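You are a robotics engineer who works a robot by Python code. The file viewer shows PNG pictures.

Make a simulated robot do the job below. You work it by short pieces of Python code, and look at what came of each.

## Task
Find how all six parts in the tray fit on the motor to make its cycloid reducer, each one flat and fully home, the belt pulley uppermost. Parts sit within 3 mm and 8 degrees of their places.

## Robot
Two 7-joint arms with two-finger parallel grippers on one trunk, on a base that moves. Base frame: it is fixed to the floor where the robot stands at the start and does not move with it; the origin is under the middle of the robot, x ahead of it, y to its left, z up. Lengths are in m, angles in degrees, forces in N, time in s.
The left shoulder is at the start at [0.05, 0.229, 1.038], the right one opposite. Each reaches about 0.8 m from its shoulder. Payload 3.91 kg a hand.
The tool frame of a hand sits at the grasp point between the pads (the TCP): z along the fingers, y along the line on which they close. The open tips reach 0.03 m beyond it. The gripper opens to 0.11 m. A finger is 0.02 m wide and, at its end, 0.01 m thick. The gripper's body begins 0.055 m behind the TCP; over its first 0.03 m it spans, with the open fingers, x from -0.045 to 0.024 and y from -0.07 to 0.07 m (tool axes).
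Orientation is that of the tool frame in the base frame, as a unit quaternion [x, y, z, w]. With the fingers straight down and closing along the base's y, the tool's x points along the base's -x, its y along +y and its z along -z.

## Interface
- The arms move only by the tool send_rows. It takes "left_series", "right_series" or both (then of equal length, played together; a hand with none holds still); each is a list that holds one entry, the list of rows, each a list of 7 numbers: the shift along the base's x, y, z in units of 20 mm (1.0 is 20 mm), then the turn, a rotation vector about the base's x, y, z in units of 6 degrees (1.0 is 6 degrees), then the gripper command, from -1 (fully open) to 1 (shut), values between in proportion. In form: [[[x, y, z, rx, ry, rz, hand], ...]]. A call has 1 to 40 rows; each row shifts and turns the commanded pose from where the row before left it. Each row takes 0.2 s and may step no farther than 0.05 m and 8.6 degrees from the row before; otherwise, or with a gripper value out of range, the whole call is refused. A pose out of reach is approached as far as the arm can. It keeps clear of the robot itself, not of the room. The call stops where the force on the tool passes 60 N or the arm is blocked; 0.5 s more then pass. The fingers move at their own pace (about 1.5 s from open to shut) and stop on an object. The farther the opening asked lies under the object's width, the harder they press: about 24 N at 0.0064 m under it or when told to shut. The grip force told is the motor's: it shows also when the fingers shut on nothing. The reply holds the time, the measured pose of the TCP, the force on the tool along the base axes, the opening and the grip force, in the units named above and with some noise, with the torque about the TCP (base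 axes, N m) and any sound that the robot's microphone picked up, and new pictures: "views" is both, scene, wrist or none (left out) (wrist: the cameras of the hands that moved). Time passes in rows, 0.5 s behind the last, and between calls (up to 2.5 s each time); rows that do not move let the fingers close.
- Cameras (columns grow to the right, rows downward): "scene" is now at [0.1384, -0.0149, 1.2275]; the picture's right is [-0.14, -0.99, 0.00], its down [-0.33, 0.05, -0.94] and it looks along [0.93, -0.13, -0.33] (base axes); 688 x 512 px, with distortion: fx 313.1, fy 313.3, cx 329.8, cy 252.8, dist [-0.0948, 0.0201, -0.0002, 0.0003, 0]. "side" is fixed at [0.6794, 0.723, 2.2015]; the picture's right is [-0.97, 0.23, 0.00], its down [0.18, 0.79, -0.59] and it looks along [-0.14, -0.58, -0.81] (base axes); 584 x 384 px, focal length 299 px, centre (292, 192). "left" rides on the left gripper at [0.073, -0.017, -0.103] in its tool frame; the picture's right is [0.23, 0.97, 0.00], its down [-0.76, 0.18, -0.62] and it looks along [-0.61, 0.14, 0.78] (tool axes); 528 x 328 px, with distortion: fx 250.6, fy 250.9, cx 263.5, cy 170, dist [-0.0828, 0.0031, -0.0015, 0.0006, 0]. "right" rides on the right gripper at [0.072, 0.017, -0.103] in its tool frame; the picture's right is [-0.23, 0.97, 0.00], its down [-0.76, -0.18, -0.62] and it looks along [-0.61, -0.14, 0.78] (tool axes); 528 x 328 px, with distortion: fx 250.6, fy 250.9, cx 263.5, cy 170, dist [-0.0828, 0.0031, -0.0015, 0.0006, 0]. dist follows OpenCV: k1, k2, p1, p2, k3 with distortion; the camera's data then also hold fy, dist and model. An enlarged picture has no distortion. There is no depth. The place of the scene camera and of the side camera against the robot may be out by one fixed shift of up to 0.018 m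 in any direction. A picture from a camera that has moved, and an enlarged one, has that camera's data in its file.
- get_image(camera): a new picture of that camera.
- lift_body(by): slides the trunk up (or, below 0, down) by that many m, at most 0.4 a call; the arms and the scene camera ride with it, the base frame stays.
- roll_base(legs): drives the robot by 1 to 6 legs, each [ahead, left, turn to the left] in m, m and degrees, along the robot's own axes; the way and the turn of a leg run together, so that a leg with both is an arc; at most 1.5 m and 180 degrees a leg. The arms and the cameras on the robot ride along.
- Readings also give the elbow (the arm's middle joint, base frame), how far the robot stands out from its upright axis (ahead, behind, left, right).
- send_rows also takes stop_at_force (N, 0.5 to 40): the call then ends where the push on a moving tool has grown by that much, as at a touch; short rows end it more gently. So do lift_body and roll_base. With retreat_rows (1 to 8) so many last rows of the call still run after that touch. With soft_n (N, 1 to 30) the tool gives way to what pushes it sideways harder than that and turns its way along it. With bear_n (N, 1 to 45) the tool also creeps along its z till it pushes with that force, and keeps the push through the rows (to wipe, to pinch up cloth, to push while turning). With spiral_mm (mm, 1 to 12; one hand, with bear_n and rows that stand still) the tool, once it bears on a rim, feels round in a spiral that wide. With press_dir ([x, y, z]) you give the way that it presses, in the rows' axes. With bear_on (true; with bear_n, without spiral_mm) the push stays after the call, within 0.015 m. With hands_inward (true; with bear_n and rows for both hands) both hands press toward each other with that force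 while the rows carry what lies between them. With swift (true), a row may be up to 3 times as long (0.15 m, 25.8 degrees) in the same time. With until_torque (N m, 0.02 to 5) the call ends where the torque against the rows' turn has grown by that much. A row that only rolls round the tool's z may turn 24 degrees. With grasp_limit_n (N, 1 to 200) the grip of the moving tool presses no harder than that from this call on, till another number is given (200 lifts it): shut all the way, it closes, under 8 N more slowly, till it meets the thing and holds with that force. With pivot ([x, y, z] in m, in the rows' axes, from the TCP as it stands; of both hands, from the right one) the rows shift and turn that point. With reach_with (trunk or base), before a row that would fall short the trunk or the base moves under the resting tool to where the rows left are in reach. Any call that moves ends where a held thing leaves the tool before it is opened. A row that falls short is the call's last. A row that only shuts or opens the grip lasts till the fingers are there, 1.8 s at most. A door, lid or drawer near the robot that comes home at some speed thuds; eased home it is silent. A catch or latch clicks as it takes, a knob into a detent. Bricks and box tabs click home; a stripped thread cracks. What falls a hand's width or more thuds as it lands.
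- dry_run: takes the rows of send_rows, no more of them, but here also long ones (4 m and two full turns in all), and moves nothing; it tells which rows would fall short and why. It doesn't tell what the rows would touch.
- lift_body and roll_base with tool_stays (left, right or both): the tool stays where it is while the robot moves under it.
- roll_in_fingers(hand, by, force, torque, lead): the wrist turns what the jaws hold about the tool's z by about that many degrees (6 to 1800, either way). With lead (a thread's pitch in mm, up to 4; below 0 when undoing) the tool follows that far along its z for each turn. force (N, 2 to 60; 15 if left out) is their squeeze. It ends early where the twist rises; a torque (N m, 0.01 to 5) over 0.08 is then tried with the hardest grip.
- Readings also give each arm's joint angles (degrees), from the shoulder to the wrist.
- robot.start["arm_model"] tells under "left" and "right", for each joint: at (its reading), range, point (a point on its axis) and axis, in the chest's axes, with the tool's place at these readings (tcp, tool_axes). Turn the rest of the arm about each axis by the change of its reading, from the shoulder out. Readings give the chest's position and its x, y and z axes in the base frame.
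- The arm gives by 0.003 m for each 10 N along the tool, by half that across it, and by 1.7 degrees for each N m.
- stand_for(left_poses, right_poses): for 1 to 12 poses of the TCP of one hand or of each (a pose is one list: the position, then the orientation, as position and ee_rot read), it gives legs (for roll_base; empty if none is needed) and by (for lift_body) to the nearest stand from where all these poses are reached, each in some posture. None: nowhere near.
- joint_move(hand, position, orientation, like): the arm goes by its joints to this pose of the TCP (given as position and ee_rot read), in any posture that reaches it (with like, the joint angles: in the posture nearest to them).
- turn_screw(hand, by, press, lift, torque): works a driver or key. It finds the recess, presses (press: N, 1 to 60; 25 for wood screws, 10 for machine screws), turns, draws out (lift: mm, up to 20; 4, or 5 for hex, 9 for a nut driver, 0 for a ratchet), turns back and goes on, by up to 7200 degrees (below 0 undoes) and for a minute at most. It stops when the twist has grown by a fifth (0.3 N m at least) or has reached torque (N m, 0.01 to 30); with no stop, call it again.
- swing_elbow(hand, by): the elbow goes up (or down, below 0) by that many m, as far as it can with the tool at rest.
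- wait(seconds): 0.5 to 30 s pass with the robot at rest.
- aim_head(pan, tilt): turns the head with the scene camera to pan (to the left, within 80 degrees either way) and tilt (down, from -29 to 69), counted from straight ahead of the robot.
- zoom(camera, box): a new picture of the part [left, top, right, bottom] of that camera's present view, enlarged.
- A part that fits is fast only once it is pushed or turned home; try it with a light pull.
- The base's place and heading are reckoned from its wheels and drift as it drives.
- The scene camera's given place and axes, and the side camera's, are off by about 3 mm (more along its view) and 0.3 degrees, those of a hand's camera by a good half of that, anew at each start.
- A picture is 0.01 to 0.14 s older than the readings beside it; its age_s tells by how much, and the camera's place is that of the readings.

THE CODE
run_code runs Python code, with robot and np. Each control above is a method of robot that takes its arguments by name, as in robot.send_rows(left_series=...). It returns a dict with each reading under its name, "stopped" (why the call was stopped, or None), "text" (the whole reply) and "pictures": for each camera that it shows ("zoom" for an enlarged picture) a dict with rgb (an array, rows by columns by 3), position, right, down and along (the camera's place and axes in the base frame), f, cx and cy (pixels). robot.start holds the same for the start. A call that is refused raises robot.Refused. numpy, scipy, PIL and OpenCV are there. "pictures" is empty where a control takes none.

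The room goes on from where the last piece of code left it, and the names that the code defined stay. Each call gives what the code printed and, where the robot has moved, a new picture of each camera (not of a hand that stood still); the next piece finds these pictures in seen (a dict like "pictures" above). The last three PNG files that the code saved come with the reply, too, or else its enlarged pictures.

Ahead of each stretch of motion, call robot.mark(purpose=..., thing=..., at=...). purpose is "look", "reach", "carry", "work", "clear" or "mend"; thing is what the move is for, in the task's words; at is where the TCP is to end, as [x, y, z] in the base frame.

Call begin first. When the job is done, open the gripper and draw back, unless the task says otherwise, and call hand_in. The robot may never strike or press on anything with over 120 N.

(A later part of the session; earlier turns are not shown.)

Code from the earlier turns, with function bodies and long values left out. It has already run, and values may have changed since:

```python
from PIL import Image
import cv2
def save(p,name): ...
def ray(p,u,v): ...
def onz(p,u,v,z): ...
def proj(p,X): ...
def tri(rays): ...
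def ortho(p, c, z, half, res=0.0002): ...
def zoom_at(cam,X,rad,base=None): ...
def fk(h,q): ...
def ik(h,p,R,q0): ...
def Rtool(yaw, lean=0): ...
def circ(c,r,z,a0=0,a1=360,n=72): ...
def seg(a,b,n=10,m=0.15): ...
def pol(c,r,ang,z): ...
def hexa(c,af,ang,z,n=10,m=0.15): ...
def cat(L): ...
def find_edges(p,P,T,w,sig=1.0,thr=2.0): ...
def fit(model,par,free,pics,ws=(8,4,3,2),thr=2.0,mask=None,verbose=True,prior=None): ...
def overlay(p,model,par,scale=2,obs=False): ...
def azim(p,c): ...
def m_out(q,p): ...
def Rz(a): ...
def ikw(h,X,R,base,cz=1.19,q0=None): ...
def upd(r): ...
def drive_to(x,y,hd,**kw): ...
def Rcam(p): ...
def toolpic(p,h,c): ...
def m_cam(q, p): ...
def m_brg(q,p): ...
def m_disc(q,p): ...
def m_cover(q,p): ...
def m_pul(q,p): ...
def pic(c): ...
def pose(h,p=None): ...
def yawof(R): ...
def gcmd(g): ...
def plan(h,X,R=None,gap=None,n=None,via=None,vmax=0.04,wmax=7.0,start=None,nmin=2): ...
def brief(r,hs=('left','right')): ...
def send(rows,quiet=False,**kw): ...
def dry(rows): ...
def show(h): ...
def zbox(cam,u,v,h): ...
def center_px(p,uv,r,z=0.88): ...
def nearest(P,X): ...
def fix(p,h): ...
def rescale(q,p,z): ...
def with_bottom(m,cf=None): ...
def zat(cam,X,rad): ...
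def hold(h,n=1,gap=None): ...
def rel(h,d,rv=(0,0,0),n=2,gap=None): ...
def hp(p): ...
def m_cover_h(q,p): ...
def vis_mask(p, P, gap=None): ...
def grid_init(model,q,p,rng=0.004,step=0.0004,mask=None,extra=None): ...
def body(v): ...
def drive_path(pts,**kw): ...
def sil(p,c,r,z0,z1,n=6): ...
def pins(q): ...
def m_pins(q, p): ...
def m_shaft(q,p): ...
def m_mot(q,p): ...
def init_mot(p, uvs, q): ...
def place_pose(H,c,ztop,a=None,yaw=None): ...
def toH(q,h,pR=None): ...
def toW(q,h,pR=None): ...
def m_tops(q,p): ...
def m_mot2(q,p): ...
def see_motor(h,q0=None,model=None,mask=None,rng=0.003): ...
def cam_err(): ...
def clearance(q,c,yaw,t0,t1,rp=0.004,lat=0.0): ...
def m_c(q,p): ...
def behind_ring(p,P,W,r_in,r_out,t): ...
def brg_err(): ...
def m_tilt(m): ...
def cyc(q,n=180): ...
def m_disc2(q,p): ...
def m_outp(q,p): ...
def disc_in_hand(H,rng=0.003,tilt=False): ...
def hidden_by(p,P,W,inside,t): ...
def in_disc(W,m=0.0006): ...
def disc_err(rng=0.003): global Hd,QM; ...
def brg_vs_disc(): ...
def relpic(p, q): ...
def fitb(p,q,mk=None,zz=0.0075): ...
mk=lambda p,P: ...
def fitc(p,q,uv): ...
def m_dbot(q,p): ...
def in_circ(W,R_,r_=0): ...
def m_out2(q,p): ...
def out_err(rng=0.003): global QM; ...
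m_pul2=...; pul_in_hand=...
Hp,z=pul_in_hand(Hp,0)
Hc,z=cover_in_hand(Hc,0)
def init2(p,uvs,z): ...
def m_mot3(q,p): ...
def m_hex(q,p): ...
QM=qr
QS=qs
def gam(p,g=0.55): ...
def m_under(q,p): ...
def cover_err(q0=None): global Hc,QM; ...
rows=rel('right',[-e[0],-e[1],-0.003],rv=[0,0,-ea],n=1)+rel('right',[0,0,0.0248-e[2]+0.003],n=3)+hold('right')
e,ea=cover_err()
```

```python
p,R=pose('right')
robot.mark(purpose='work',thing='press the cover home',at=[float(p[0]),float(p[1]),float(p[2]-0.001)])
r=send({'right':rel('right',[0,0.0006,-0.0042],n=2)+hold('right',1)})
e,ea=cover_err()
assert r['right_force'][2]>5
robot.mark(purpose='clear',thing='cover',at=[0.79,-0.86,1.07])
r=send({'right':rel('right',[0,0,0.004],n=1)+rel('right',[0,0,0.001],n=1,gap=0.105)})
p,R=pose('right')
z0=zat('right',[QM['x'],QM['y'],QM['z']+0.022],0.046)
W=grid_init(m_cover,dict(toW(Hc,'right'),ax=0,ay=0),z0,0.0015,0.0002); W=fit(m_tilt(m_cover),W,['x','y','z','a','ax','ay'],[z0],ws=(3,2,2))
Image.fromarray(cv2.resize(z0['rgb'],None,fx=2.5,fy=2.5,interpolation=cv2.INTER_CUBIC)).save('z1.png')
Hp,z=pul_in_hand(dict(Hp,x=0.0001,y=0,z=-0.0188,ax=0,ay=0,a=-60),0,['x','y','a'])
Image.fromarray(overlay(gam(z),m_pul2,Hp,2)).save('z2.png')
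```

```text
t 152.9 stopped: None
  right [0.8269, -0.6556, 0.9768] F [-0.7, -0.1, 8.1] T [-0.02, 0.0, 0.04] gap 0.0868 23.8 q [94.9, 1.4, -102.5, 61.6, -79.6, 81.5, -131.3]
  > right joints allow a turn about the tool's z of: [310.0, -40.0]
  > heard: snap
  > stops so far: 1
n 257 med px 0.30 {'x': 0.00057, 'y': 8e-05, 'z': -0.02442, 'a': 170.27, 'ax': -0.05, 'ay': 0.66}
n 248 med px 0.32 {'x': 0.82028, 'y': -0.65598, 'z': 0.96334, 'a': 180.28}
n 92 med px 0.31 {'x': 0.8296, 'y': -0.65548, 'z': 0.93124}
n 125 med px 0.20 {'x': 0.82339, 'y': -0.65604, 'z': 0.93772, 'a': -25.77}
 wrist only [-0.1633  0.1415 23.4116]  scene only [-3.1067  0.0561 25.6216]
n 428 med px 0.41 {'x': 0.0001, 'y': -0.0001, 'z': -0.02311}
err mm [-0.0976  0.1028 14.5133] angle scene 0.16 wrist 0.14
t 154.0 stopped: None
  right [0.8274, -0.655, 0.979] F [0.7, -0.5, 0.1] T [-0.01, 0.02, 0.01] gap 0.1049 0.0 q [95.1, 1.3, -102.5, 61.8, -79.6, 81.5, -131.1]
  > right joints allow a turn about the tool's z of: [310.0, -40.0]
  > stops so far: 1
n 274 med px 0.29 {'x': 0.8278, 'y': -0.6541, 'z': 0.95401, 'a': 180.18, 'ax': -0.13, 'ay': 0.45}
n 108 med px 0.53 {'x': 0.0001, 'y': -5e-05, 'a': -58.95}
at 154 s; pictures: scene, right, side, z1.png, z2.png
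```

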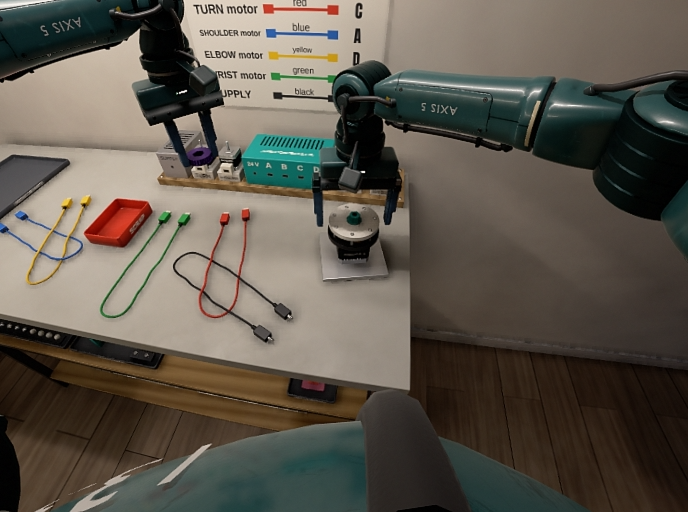

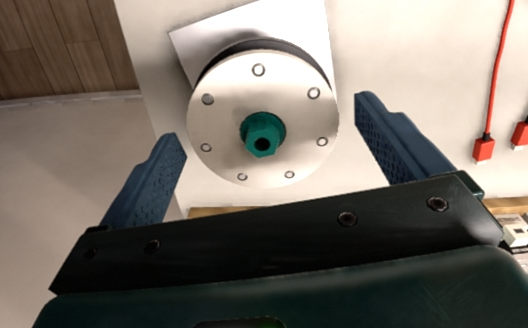

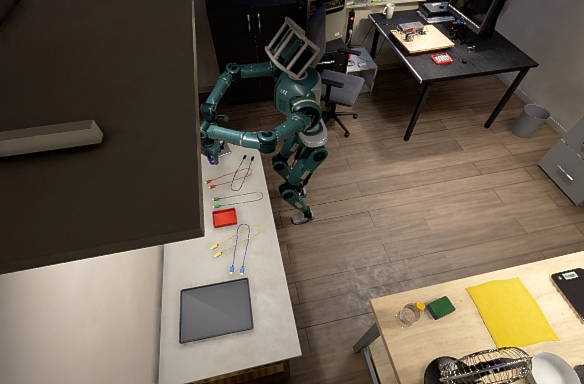

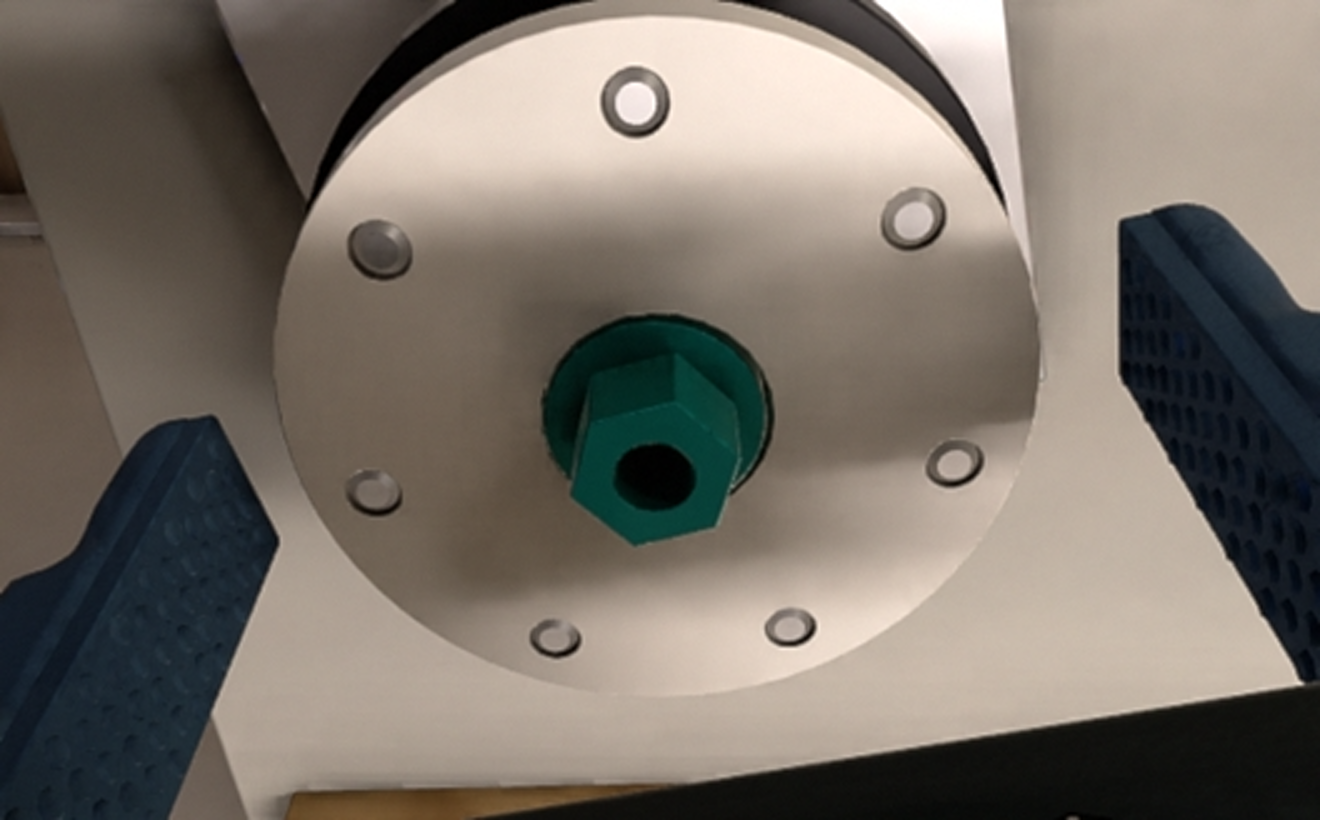

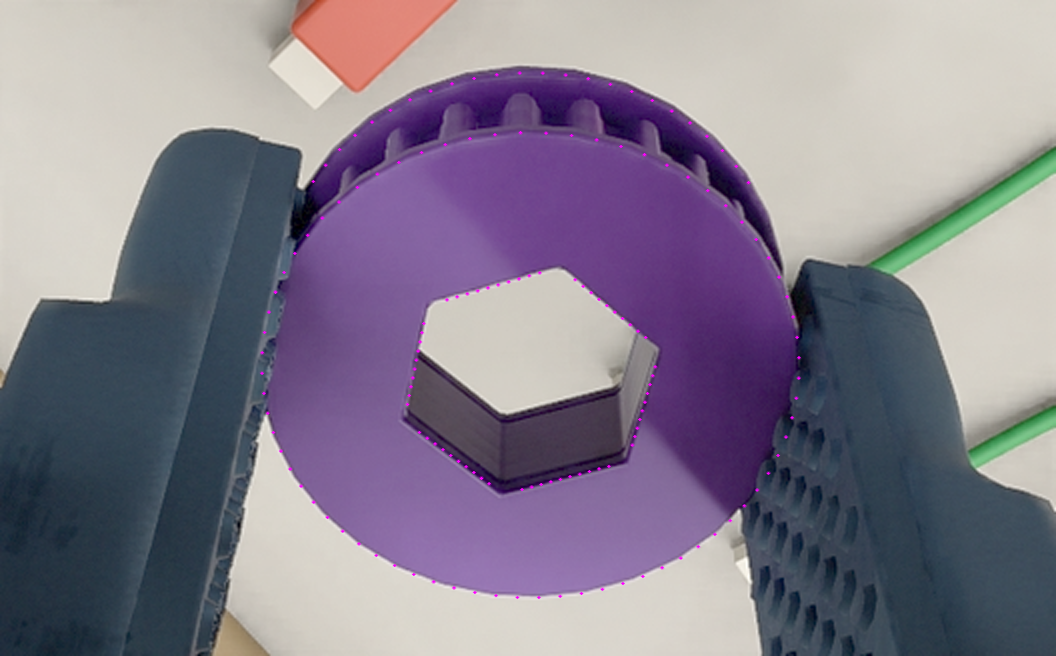

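```python
H0=toH(W,'right'); print(H0['x'],H0['y'],H0['z'])
robot.mark(purpose='work',thing='light pull on the cover',at=[float(p[0]),float(p[1]),float(p[2]+0.001)])
r=send({'right':rel('right',Rz(9.7)@[0,H0['y'],0],n=1,gap=0)+hold('right',2,gap=0)})
r=send({'right':rel('right',[0,0,0.002],n=2)+hold('right',3)})
e,ea=cover_err()
```

```text
0.0006463424169259564 -0.0006831093507501405 -0.025155784390174067
t 155.2 stopped: None
  right [0.8269, -0.6551, 0.979] F [-0.2, 0.2, 0.0] T [0.03, 0.0, 0.04] gap 0.087 24.5 q [95.0, 1.5, -102.4, 61.8, -79.6, 81.6, -131.2]
  > left_mean force: [-0.06, -0.06, 0.51]
  > right_mean force: [-0.57, -0.04, -0.02]
  > right joints allow a turn about the tool's z of: [310.0, -40.0]
  > stops so far: 1
t 156.3 stopped: None
  right [0.827, -0.6551, 0.979] F [-1.8, 1.3, -5.5] T [0.05, 0.05, 0.0] gap 0.087 23.5 q [95.1, 1.5, -102.4, 61.7, -79.5, 81.7, -131.3]
  > left_mean force: [-0.06, -0.24, -0.32]
  > right_mean force: [-0.65, 0.37, -4.01]
  > right joints allow a turn about the tool's z of: [310.0, -40.0]
  > stops so far: 1
n 259 med px 0.30 {'x': 0.0005, 'y': 8e-05, 'z': -0.02529, 'a': 170.28, 'ax': -0.08, 'ay': 0.49}
n 247 med px 0.31 {'x': 0.8206, 'y': -0.65599, 'z': 0.96315, 'a': 180.28}
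n 198 med px 0.30 {'x': 0.82709, 'y': -0.65399, 'z': 0.93023}
n 123 med px 0.22 {'x': 0.82343, 'y': -0.65606, 'z': 0.93778, 'a': -25.8}
 wrist only [-0.1439  0.1053 23.2629]  scene only [-2.8216  0.0665 25.3748]
n 432 med px 0.41 {'x': 0.00014, 'y': -0.00011, 'z': -0.02314}
err mm [-0.1387  0.1086 14.5372] angle scene 0.15 wrist 0.20
at 156 s; pictures: scene, right, side, z1.png
```

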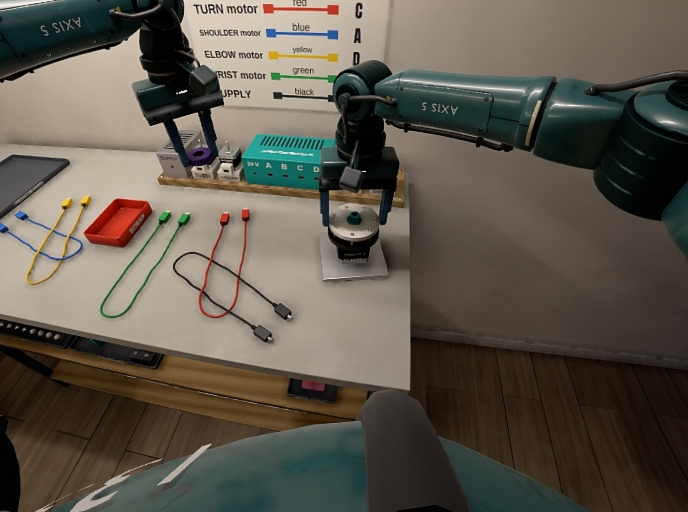

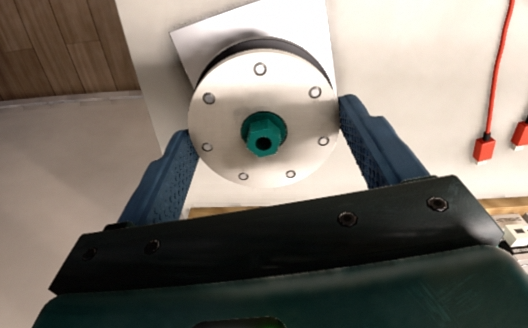

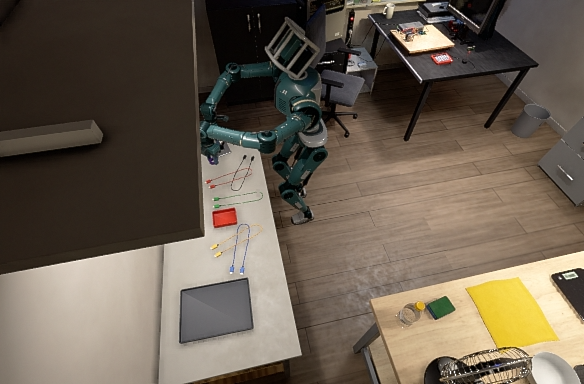

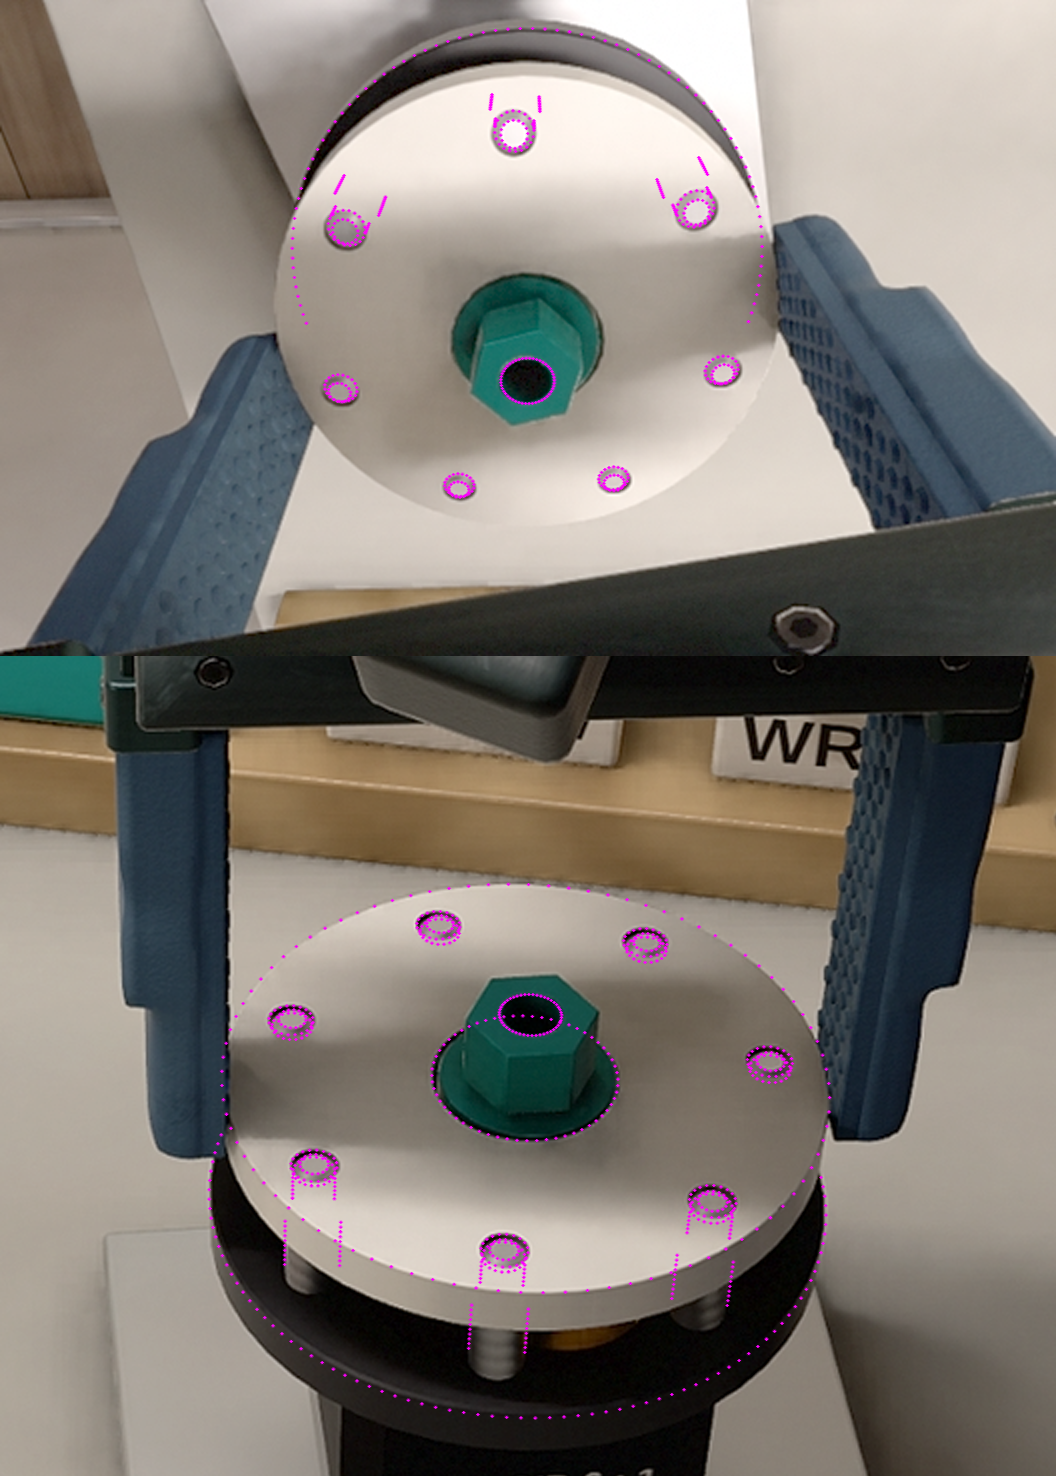

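```python
p,R=pose('right')
robot.mark(purpose='clear',thing='cover',at=[0.79,-0.87,1.08])
r=send({'right':rel('right',[0,0,-0.0015],n=1,gap=0.11)+hold('right',1,gap=0.11)})
p,R=pose('right')
rowsR=rel('right',[0,0,0.012],n=1)+plan('right',[0.79,-0.87,1.08],Rtool(8),via=[p+[0,0,0.1]],start=(p+[0,0,0.012],R),n=10)
Hp.update(x=0.0001,y=-0.00005,z=-0.0188,a=-60.0,ax=0,ay=0)
tg,yw=place_pose(Hp,(0.8277,-0.6552),0.930+0.0347+0.007+0.012,a=-17.2); print(tg,yw)
rowsL=plan('left',tg,Rtool(yw),via=[[tg[0],tg[1]+0.02,1.07],tg+[0,0,0.04]],n=12)+hold('left')
rows={'right':rowsR+hold('right',8),'left':hold('left',6)+rowsL}
if dry(rows)['text'].startswith('every'):
    robot.mark(purpose='carry',thing='belt pulley onto the hex (the right hand draws back)',at=[float(tg[0]),float(tg[1]),float(tg[2]-0.019)])
    r=send(rows); p,R=show('left')
    z=zat('left',[0.8277,-0.655,0.955],0.05); Image.fromarray(cv2.resize(z['rgb'],None,fx=2.5,fy=2.5)).save('z1.png')
    z=zat('scene',[QS['x'],QS['y'],QS['z']+0.03],0.048); Image.fromarray(cv2.resize(z['rgb'],None,fx=2,fy=2)).save('z2.png')
    z=zat('right',[0.8277,-0.655,0.96],0.05); Image.fromarray(cv2.resize(z['rgb'],None,fx=2.5,fy=2.5)).save('z3.png')
```

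```text
t 157.0 stopped: None
  right [0.8274, -0.655, 0.9793] F [0.4, -0.2, 0.5] T [0.01, 0.02, -0.03] gap 0.1099 0.1 q [95.0, 1.4, -102.4, 61.5, -79.5, 81.7, -131.4]
  > right joints allow a turn about the tool's z of: [310.0, -40.0]
  > stops so far: 1
[ 0.8276 -0.6552  1.0025] 42.8
dry: every row is in reach
t 161.1 stopped: None
  right [0.7901, -0.8718, 1.0799] F [-0.5, 0.3, 0.2] T [0.01, 0.01, 0.02] gap 0.1099 0.0 q [107.6, 39.4, -99.7, 91.8, -76.6, 91.4, -136.9]
  left [0.8266, -0.6558, 1.004] F [0.1, -0.5, -0.1] T [-0.01, -0.01, 0.01] gap 0.0384 23.7 q [98.5, 11.4, -102.2, 71.2, -78.7, 82.6, -78.8]
  > left joints allow a turn about the tool's z of: [90.0, -270.0]
  > right joints allow a turn about the tool's z of: [320.0, -30.0]
  > stops so far: 1
left tcp [ 0.8268 -0.6567  1.0028] yaw 42.66 z axis [ 0.004  -0.0023 -1.    ]
at 161 s; pictures: scene, right, left, side, z1.png, z2.png, z3.png
```

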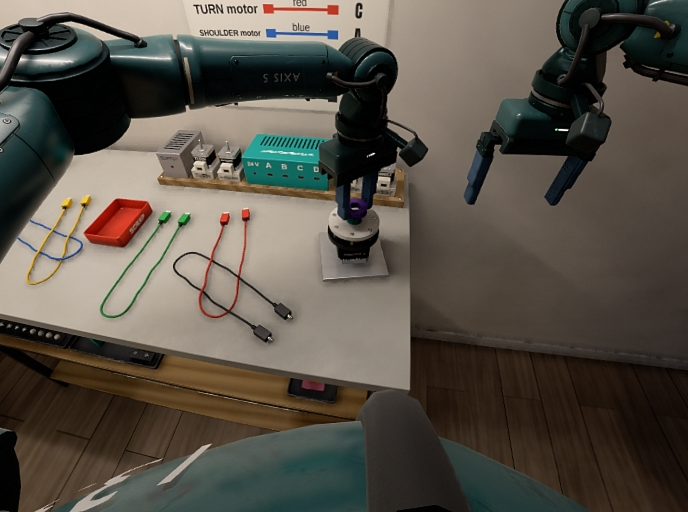

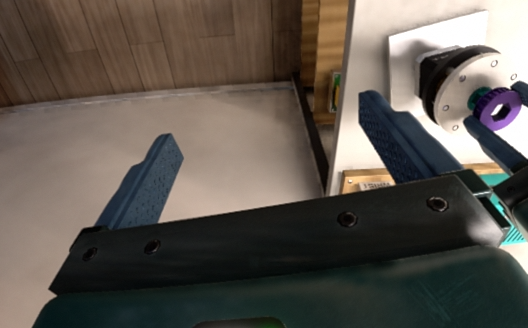

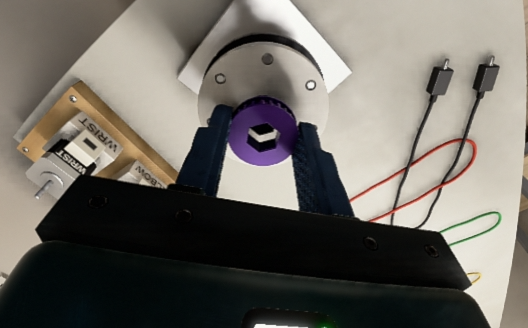

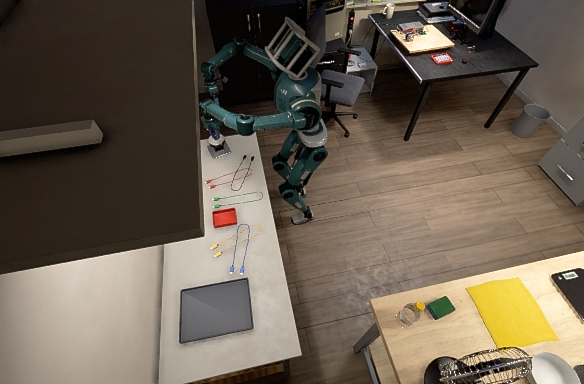

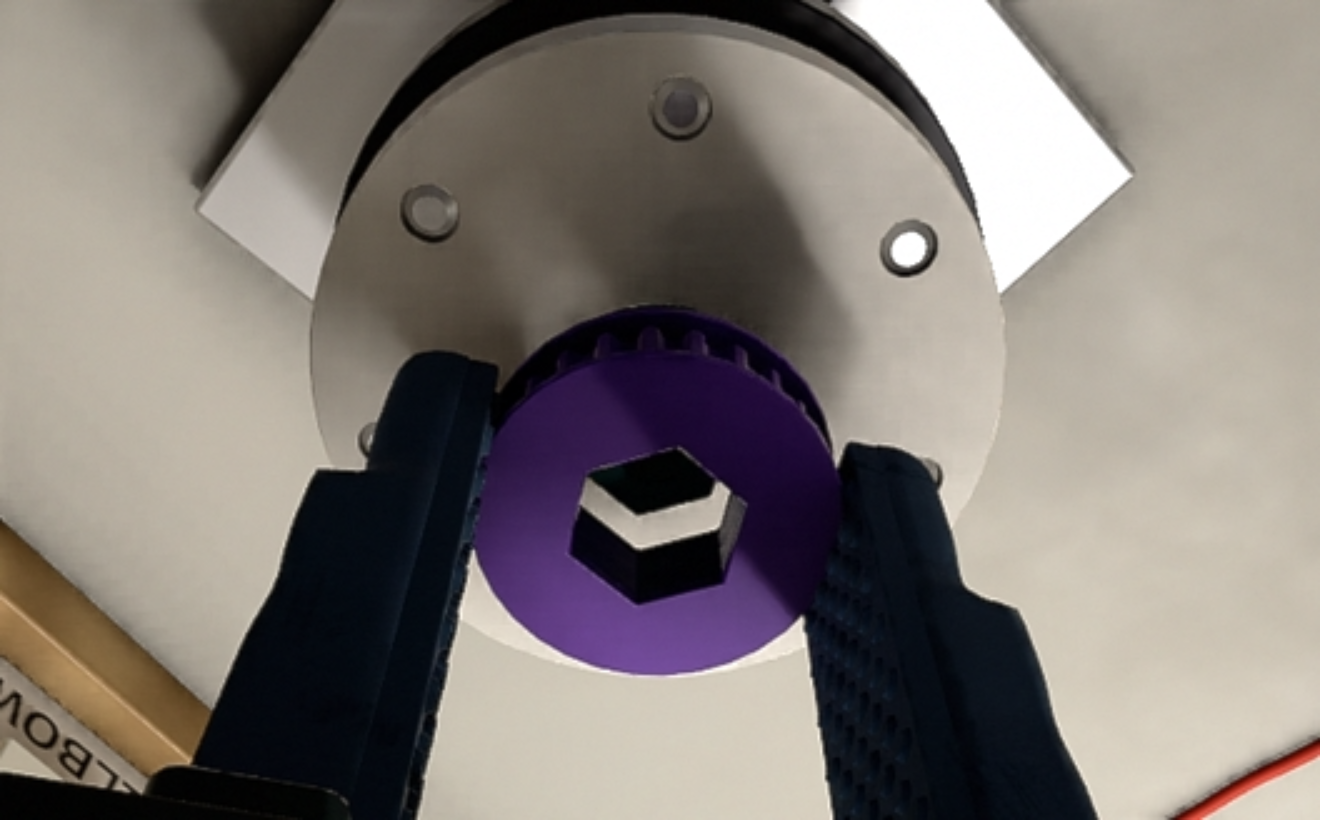

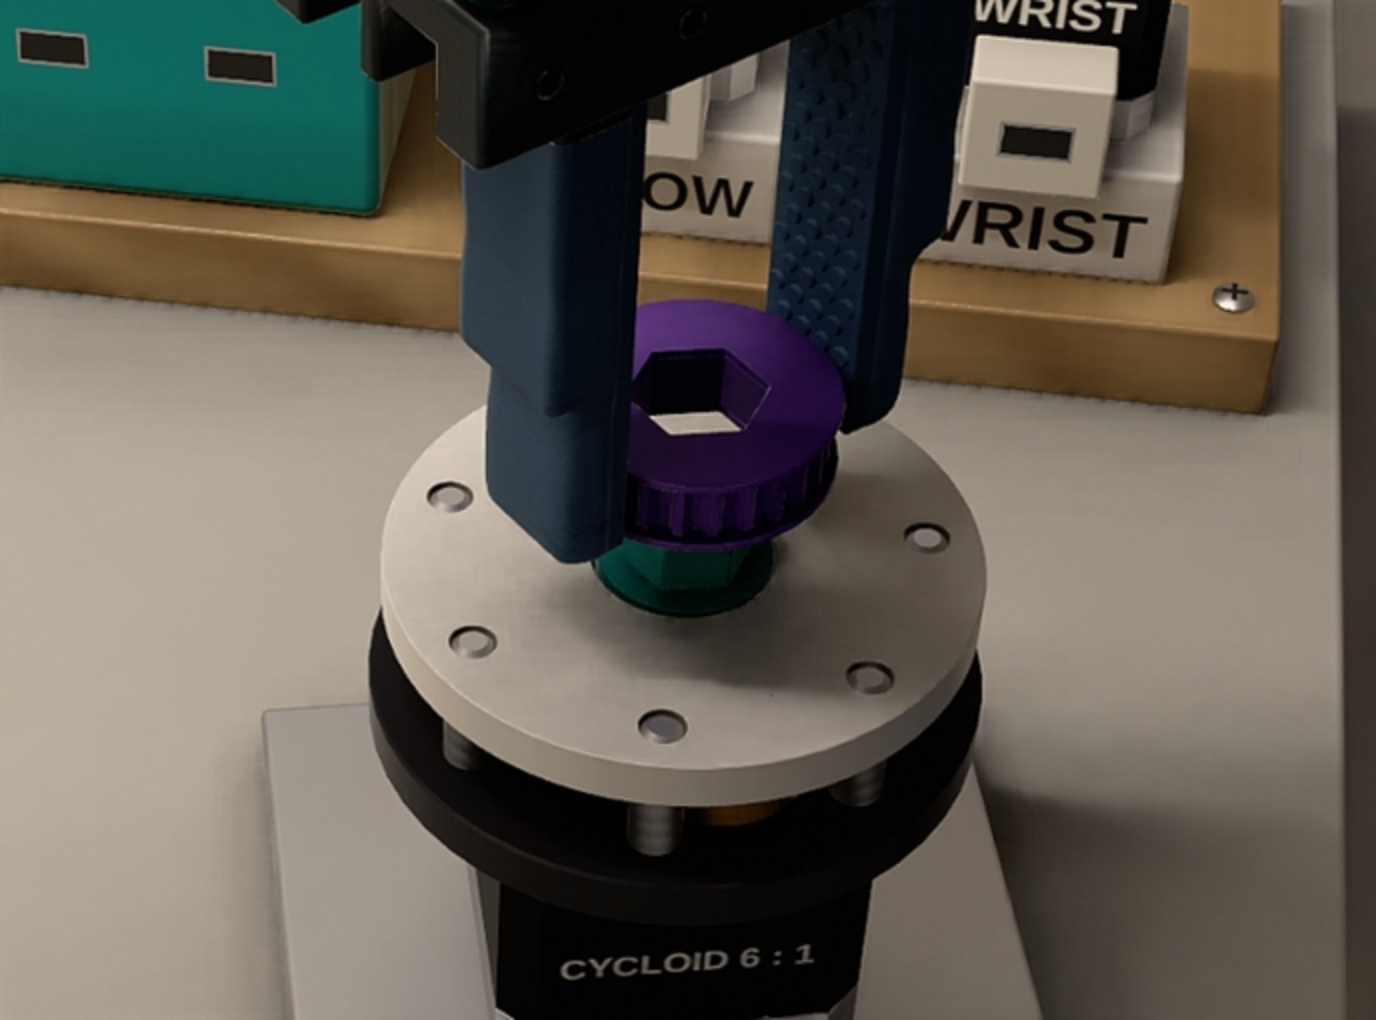

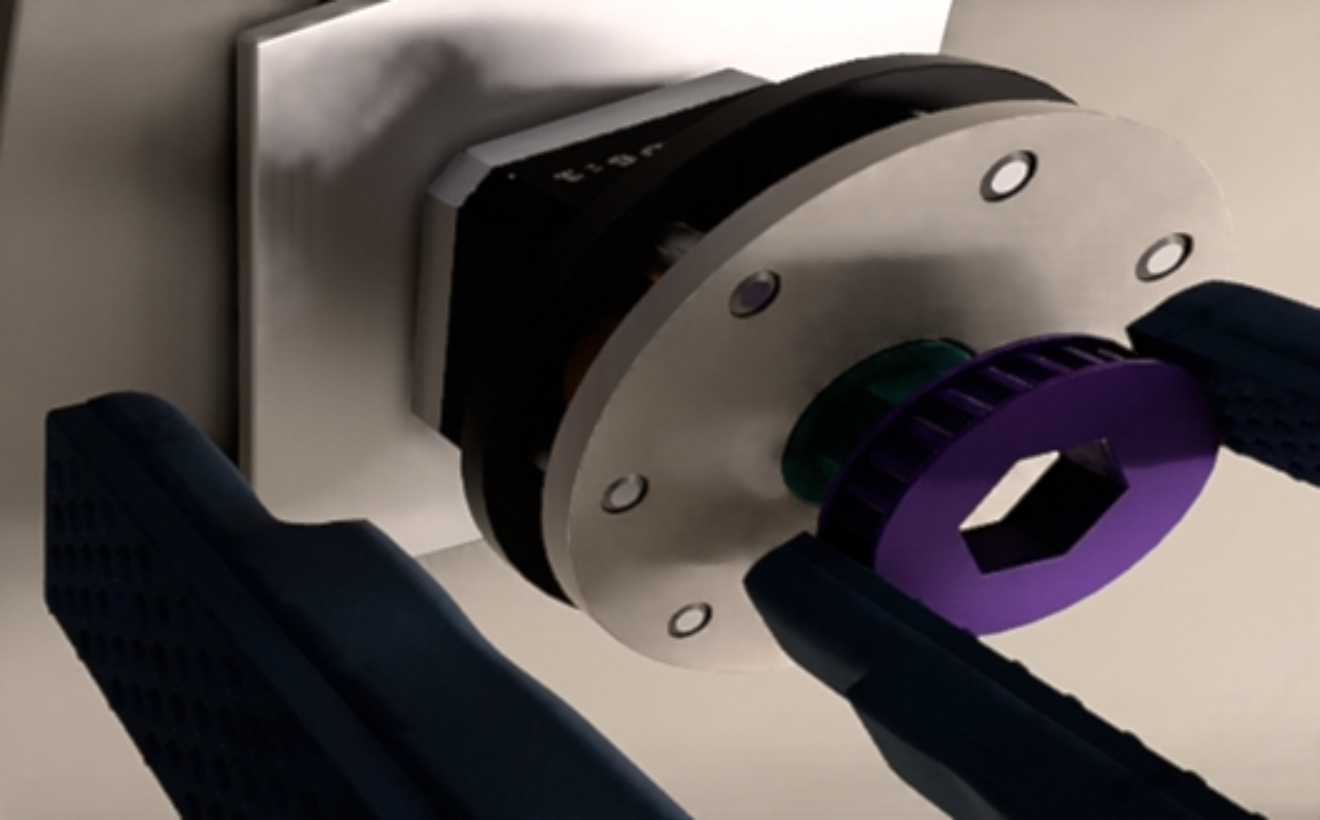

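```python
WC=dict(W,ax=0,ay=0)
def m_hx(q,p): return cat(hexa((q['x'],q['y']),q['w'],q['a'],q['z'],n=16,m=0.08))
def m_hx2(q,p): return cat([m_hx(q,p),circ((q['x'],q['y']),0.00444,q['z'],n=36),circ((q['x'],q['y']),0.0128,q['z']-0.0118,azim(p,(q['x'],q['y']))-100,azim(p,(q['x'],q['y']))+100,n=40)])
h0=fit(m_hx2,dict(x=W['x'],y=W['y'],z=W['z']+0.0117,w=0.0168,a=-17.2),['x','y','z','a','w'],[gam(z0)],ws=(4,3,2))
HREL=np.array([h0[k]-W[k] for k in 'xyz']); print('hex rel cover',HREL*1000)
def in_pul(P_,m=0.0004):
    def f(X):
        d=X[:,:2]-[P_['x'],P_['y']]; inhex=np.ones(len(X),bool)
        for k in range(6):
            a=np.radians(P_['a']+30+60*k); inhex&=d@[np.cos(a),np.sin(a)]<P_['w']/2-m
        return (np.hypot(*d.T)<0.021)&~inhex
    return f
def pul_err():
    global WC
    z=hp(fix(zbox('left',263,131,43),'left')); fit(m_tilt(m_pul2),Hp,['x','y','a','ay'],[z],ws=(4,3,2),mask=vis_mask)
    P_=toW(Hp,'left'); mk=lambda p,P: vis_mask(p,P)&~hidden_by(p,P,P_,in_pul(P_),0.012)
    zc=zat('left',[WC[k] for k in 'xyz'],0.047)
    mc=lambda q,p: cat([circ((q['x'],q['y']),q['R'],q['z'],azim(p,(q['x'],q['y']))-80,azim(p,(q['x'],q['y']))+80,60)]+[circ(pol((q['x'],q['y']),q['P'],q['a']+360/7*k,0),q['rh'],q['z'],n=30) for k in range(7)])
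    c=grid_init(mc,WC,zc,0.003,0.0002,mk); c=fit(mc,c,['x','y','z','a','rh'],[zc],ws=(3,2,2),mask=mk); WC=c
    hx=dict(h0,x=c['x']+HREL[0],y=c['y']+HREL[1],z=c['z']+HREL[2])
    e=np.array([P_['x']-hx['x'],P_['y']-hx['y'],P_['z']-0.012-hx['z']]); print('by cover: err mm',e*1000,'angle %.2f'%((P_['a']-hx['a']+30)%60-30))
    zh_=gam(zat('left',[hx[k] for k in 'xyz'],0.016))
    try:
        h2=fit(m_hx,hx,['x','y'],[zh_],ws=(6,4,3),mask=mk); print('by hex edges: err mm',1000*(P_['x']-h2['x']),1000*(P_['y']-h2['y']))
    except Exception as ex: h2=hx
    Image.fromarray(np.vstack([overlay(zc,mc,c,2),overlay(zh_,lambda q,p:cat([m_hx(h2,p),m_hx(dict(P_,z=P_['z']-0.012),p)]),c,2)])).save('z1.png')
    return e
e=pul_err()
```

```text
n 160 med px 0.30 {'x': 0.82587, 'y': -0.65444, 'z': 0.96868, 'a': -16.95, 'w': 0.01616}
hex rel cover [-1.9261 -0.3395 14.6775]
n 120 med px 0.37 {'x': 0.00017, 'y': -6e-05, 'a': -58.61, 'ay': 0.63}
n 135 med px 0.28 {'x': 0.82745, 'y': -0.65631, 'z': 0.95306, 'a': 180.28, 'rh': 0.00341}
by cover: err mm [ 1.4169 -0.0858  4.2922] angle -0.39
numpy/_core/fromnumeric.py:3860: RuntimeWarning: Mean of empty slice.
  return _methods._mean(a, axis=axis, dtype=dtype,
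numpy/_core/_methods.py:144: RuntimeWarning: invalid value encountered in scalar divide
  ret = ret.dtype.type(ret / rcount)
n 0 med px nan {'x': 0.9081, 'y': -1.01461}
by hex edges: err mm -81.1678236631631 357.8703328155333
at 161 s; pictures: z1.png
```

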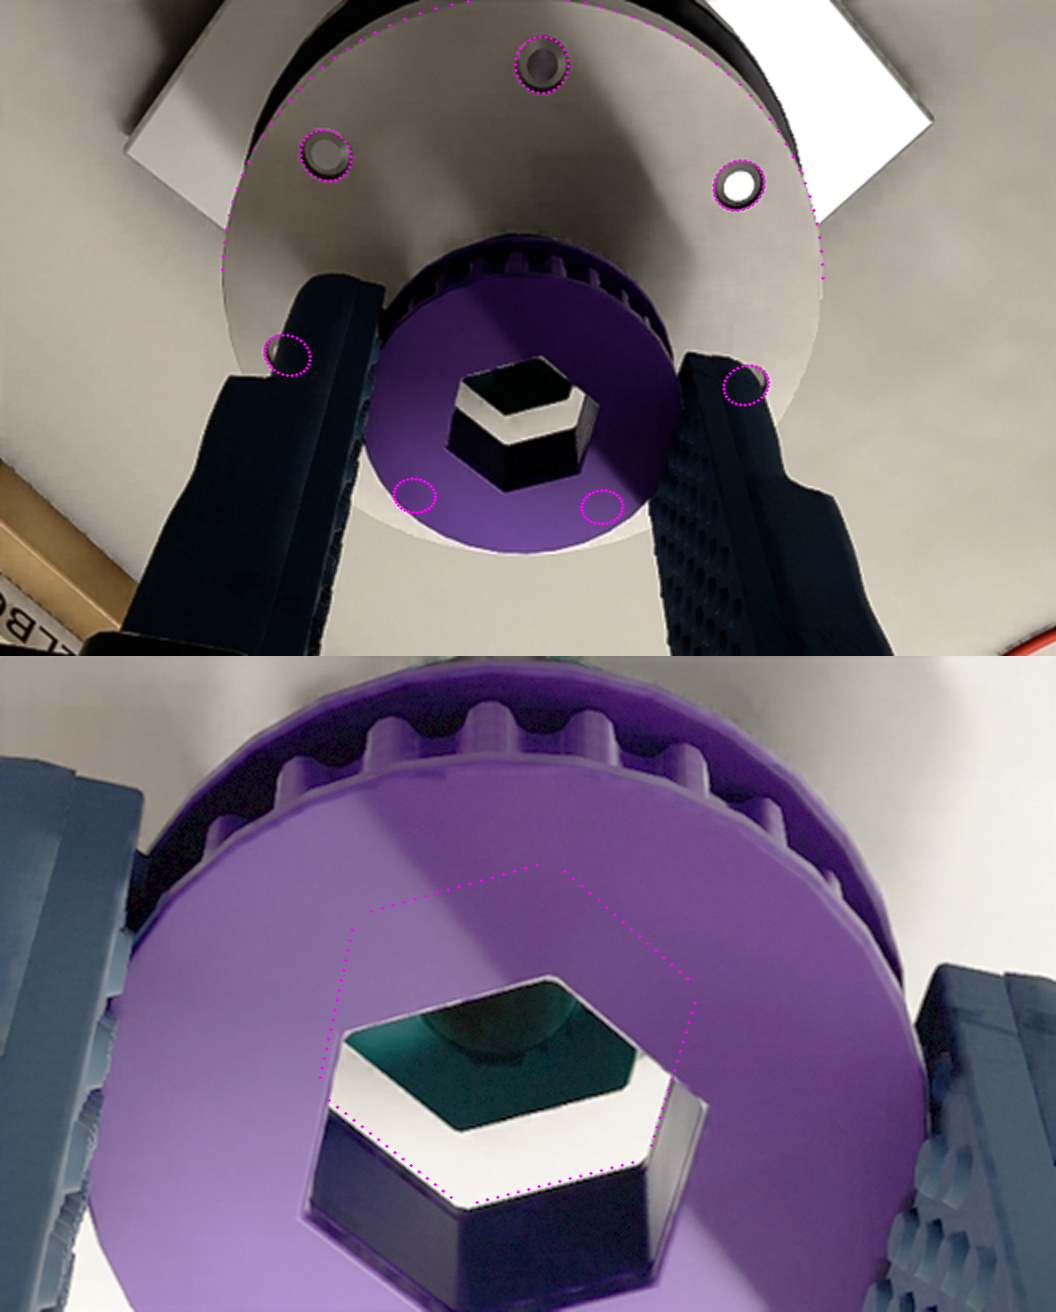

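```python
mh=lambda q,p: cat([m_hx(q,p),circ((q['x'],q['y']),0.00444,q['z'],n=36)])
h0=fit(mh,dict(x=W['x'],y=W['y']-0.0003,z=W['z']+0.0116,w=0.0168,a=-17.2),['x','y','a','w'],[gam(z0)],ws=(4,3,2))
HREL=np.array([h0[k]-W[k] for k in 'xyz']); print('hex rel cover',HREL*1000)
h0['w']=0.0169; h0['a']=-17.2
def pul_err():
    global WC
    z=hp(fix(zbox('left',263,131,43),'left')); fit(m_tilt(m_pul2),Hp,['x','y','ay'],[z],ws=(4,3,2),mask=vis_mask)
    P_=toW(Hp,'left'); mk=lambda p,P: vis_mask(p,P)&~hidden_by(p,P,P_,in_pul(P_),0.012)
    zc=zat('left',[WC[k] for k in 'xyz'],0.052)
    mc=lambda q,p: cat([circ((q['x'],q['y']),q['R'],q['z'],n=120)]+[circ(pol((q['x'],q['y']),q['P'],q['a']+360/7*k,0),q['rh'],q['z'],n=30) for k in range(7)])
    c=grid_init(mc,WC,zc,0.003,0.0002,mk); c=fit(mc,c,['x','y','z','a','rh'],[zc],ws=(3,2,2),mask=mk); WC=c
    hx=dict(h0,x=c['x']+HREL[0],y=c['y']+HREL[1],z=c['z']+HREL[2])
    e=np.array([P_['x']-hx['x'],P_['y']-hx['y'],P_['z']-0.012-hx['z']]); print('by cover: err mm',e*1000,'angle %.2f'%((P_['a']-hx['a']+30)%60-30))
    zh_=gam(zat('left',[hx[k] for k in 'xyz'],0.016))
    h2=fit(m_hx,hx,['x','y'],[zh_],ws=(6,4,3),mask=mk,prior={'x':(hx['x'],0.002),'y':(hx['y'],0.002)}); print('by hex edges: err mm',1000*(P_['x']-h2['x']),1000*(P_['y']-h2['y']))
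    Image.fromarray(np.vstack([overlay(zc,mc,c,2),overlay(zh_,lambda q,p:cat([m_hx(h2,p),m_hx(dict(P_,z=P_['z']-0.012),p)]),c,2)])).save('z1.png')
    return e
e=pul_err()
```

```text
n 132 med px 0.29 {'x': 0.82795, 'y': -0.65462, 'a': -16.59, 'w': 0.01649}
hex rel cover [ 0.1572 -0.523  11.6   ]
n 121 med px 0.42 {'x': 0.00019, 'y': -7e-05, 'ay': 0.64}
n 158 med px 0.26 {'x': 0.82749, 'y': -0.65622, 'z': 0.9526, 'a': 180.2, 'rh': 0.00345}
by cover: err mm [-0.7122  0.0102  7.8324] angle -0.14
n 35 med px 0.09 {'x': 0.82768, 'y': -0.65653}
by hex edges: err mm -0.7452901310224247 -0.20228770987018585
at 161 s; pictures: z1.png
```

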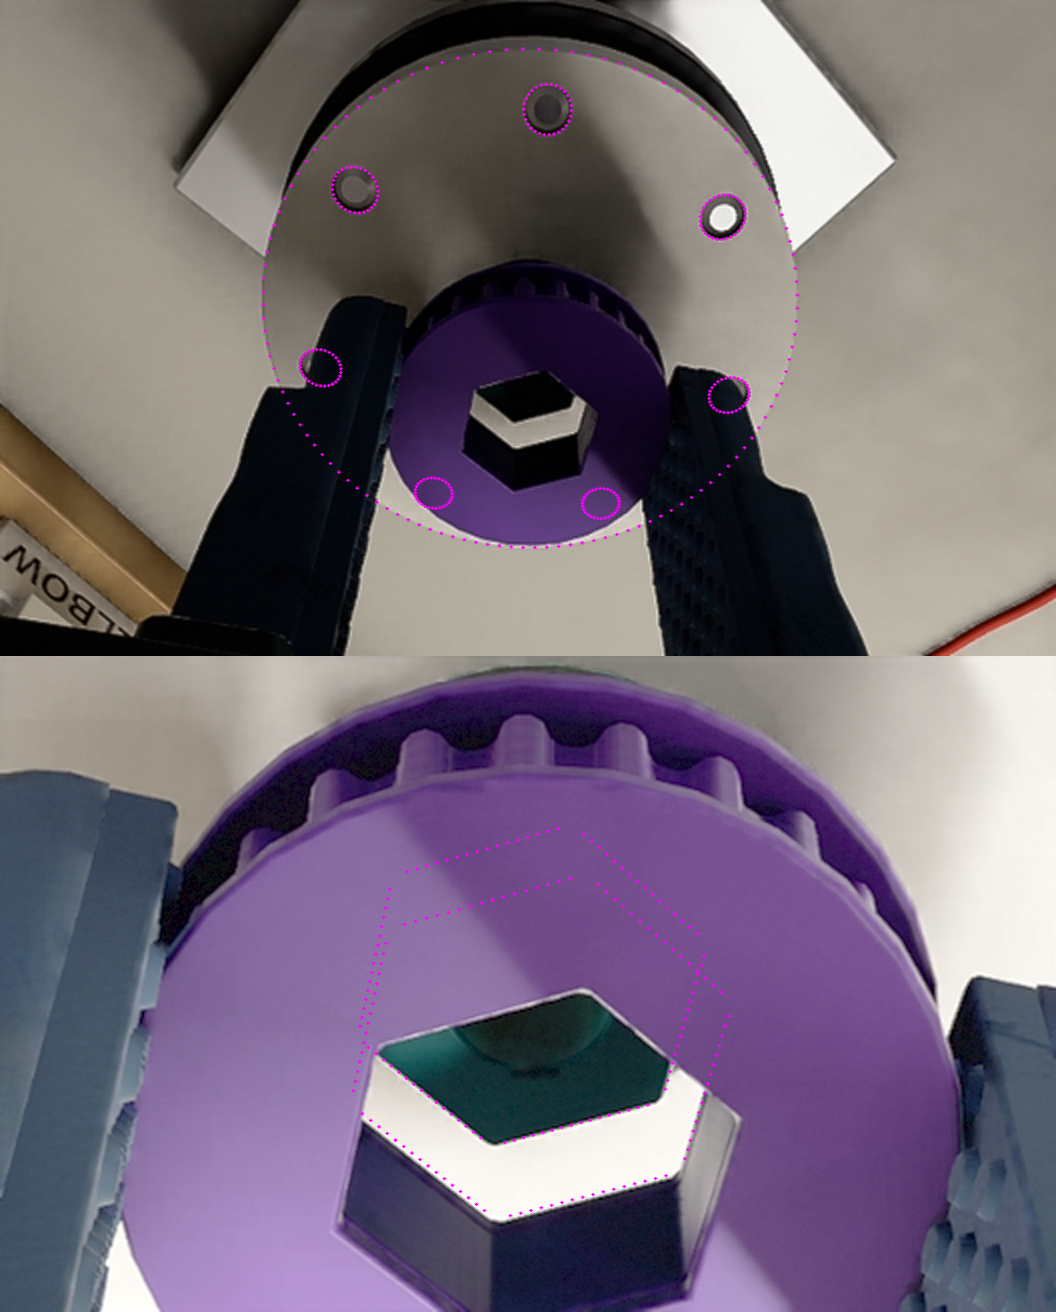

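```python
r=send({'left':rel('left',[0.00055,0.0001,0.0015-e[2]],rv=[0,0,0.2],n=3)+hold('left',1)})
e=pul_err()
```

```text
t 162.0 stopped: None
  left [0.827, -0.6553, 0.9961] F [0.3, -0.2, -0.1] T [0.02, 0.02, 0.02] gap 0.0384 23.9 q [97.9, 11.4, -102.5, 71.2, -79.1, 82.0, -78.3]
  > left joints allow a turn about the tool's z of: [90.0, -270.0]
  > stops so far: 1
n 123 med px 0.34 {'x': 0.00021, 'y': -9e-05, 'ay': 0.59}
n 189 med px 0.25 {'x': 0.82868, 'y': -0.65477, 'z': 0.95178, 'a': 180.21, 'rh': 0.00347}
by cover: err mm [-0.6041  0.3332  1.8911] angle 0.38
n 39 med px 0.17 {'x': 0.82898, 'y': -0.65501}
by hex edges: err mm -0.7447650726357669 0.047100591804905
at 162 s; pictures: scene, left, side, z1.png
```

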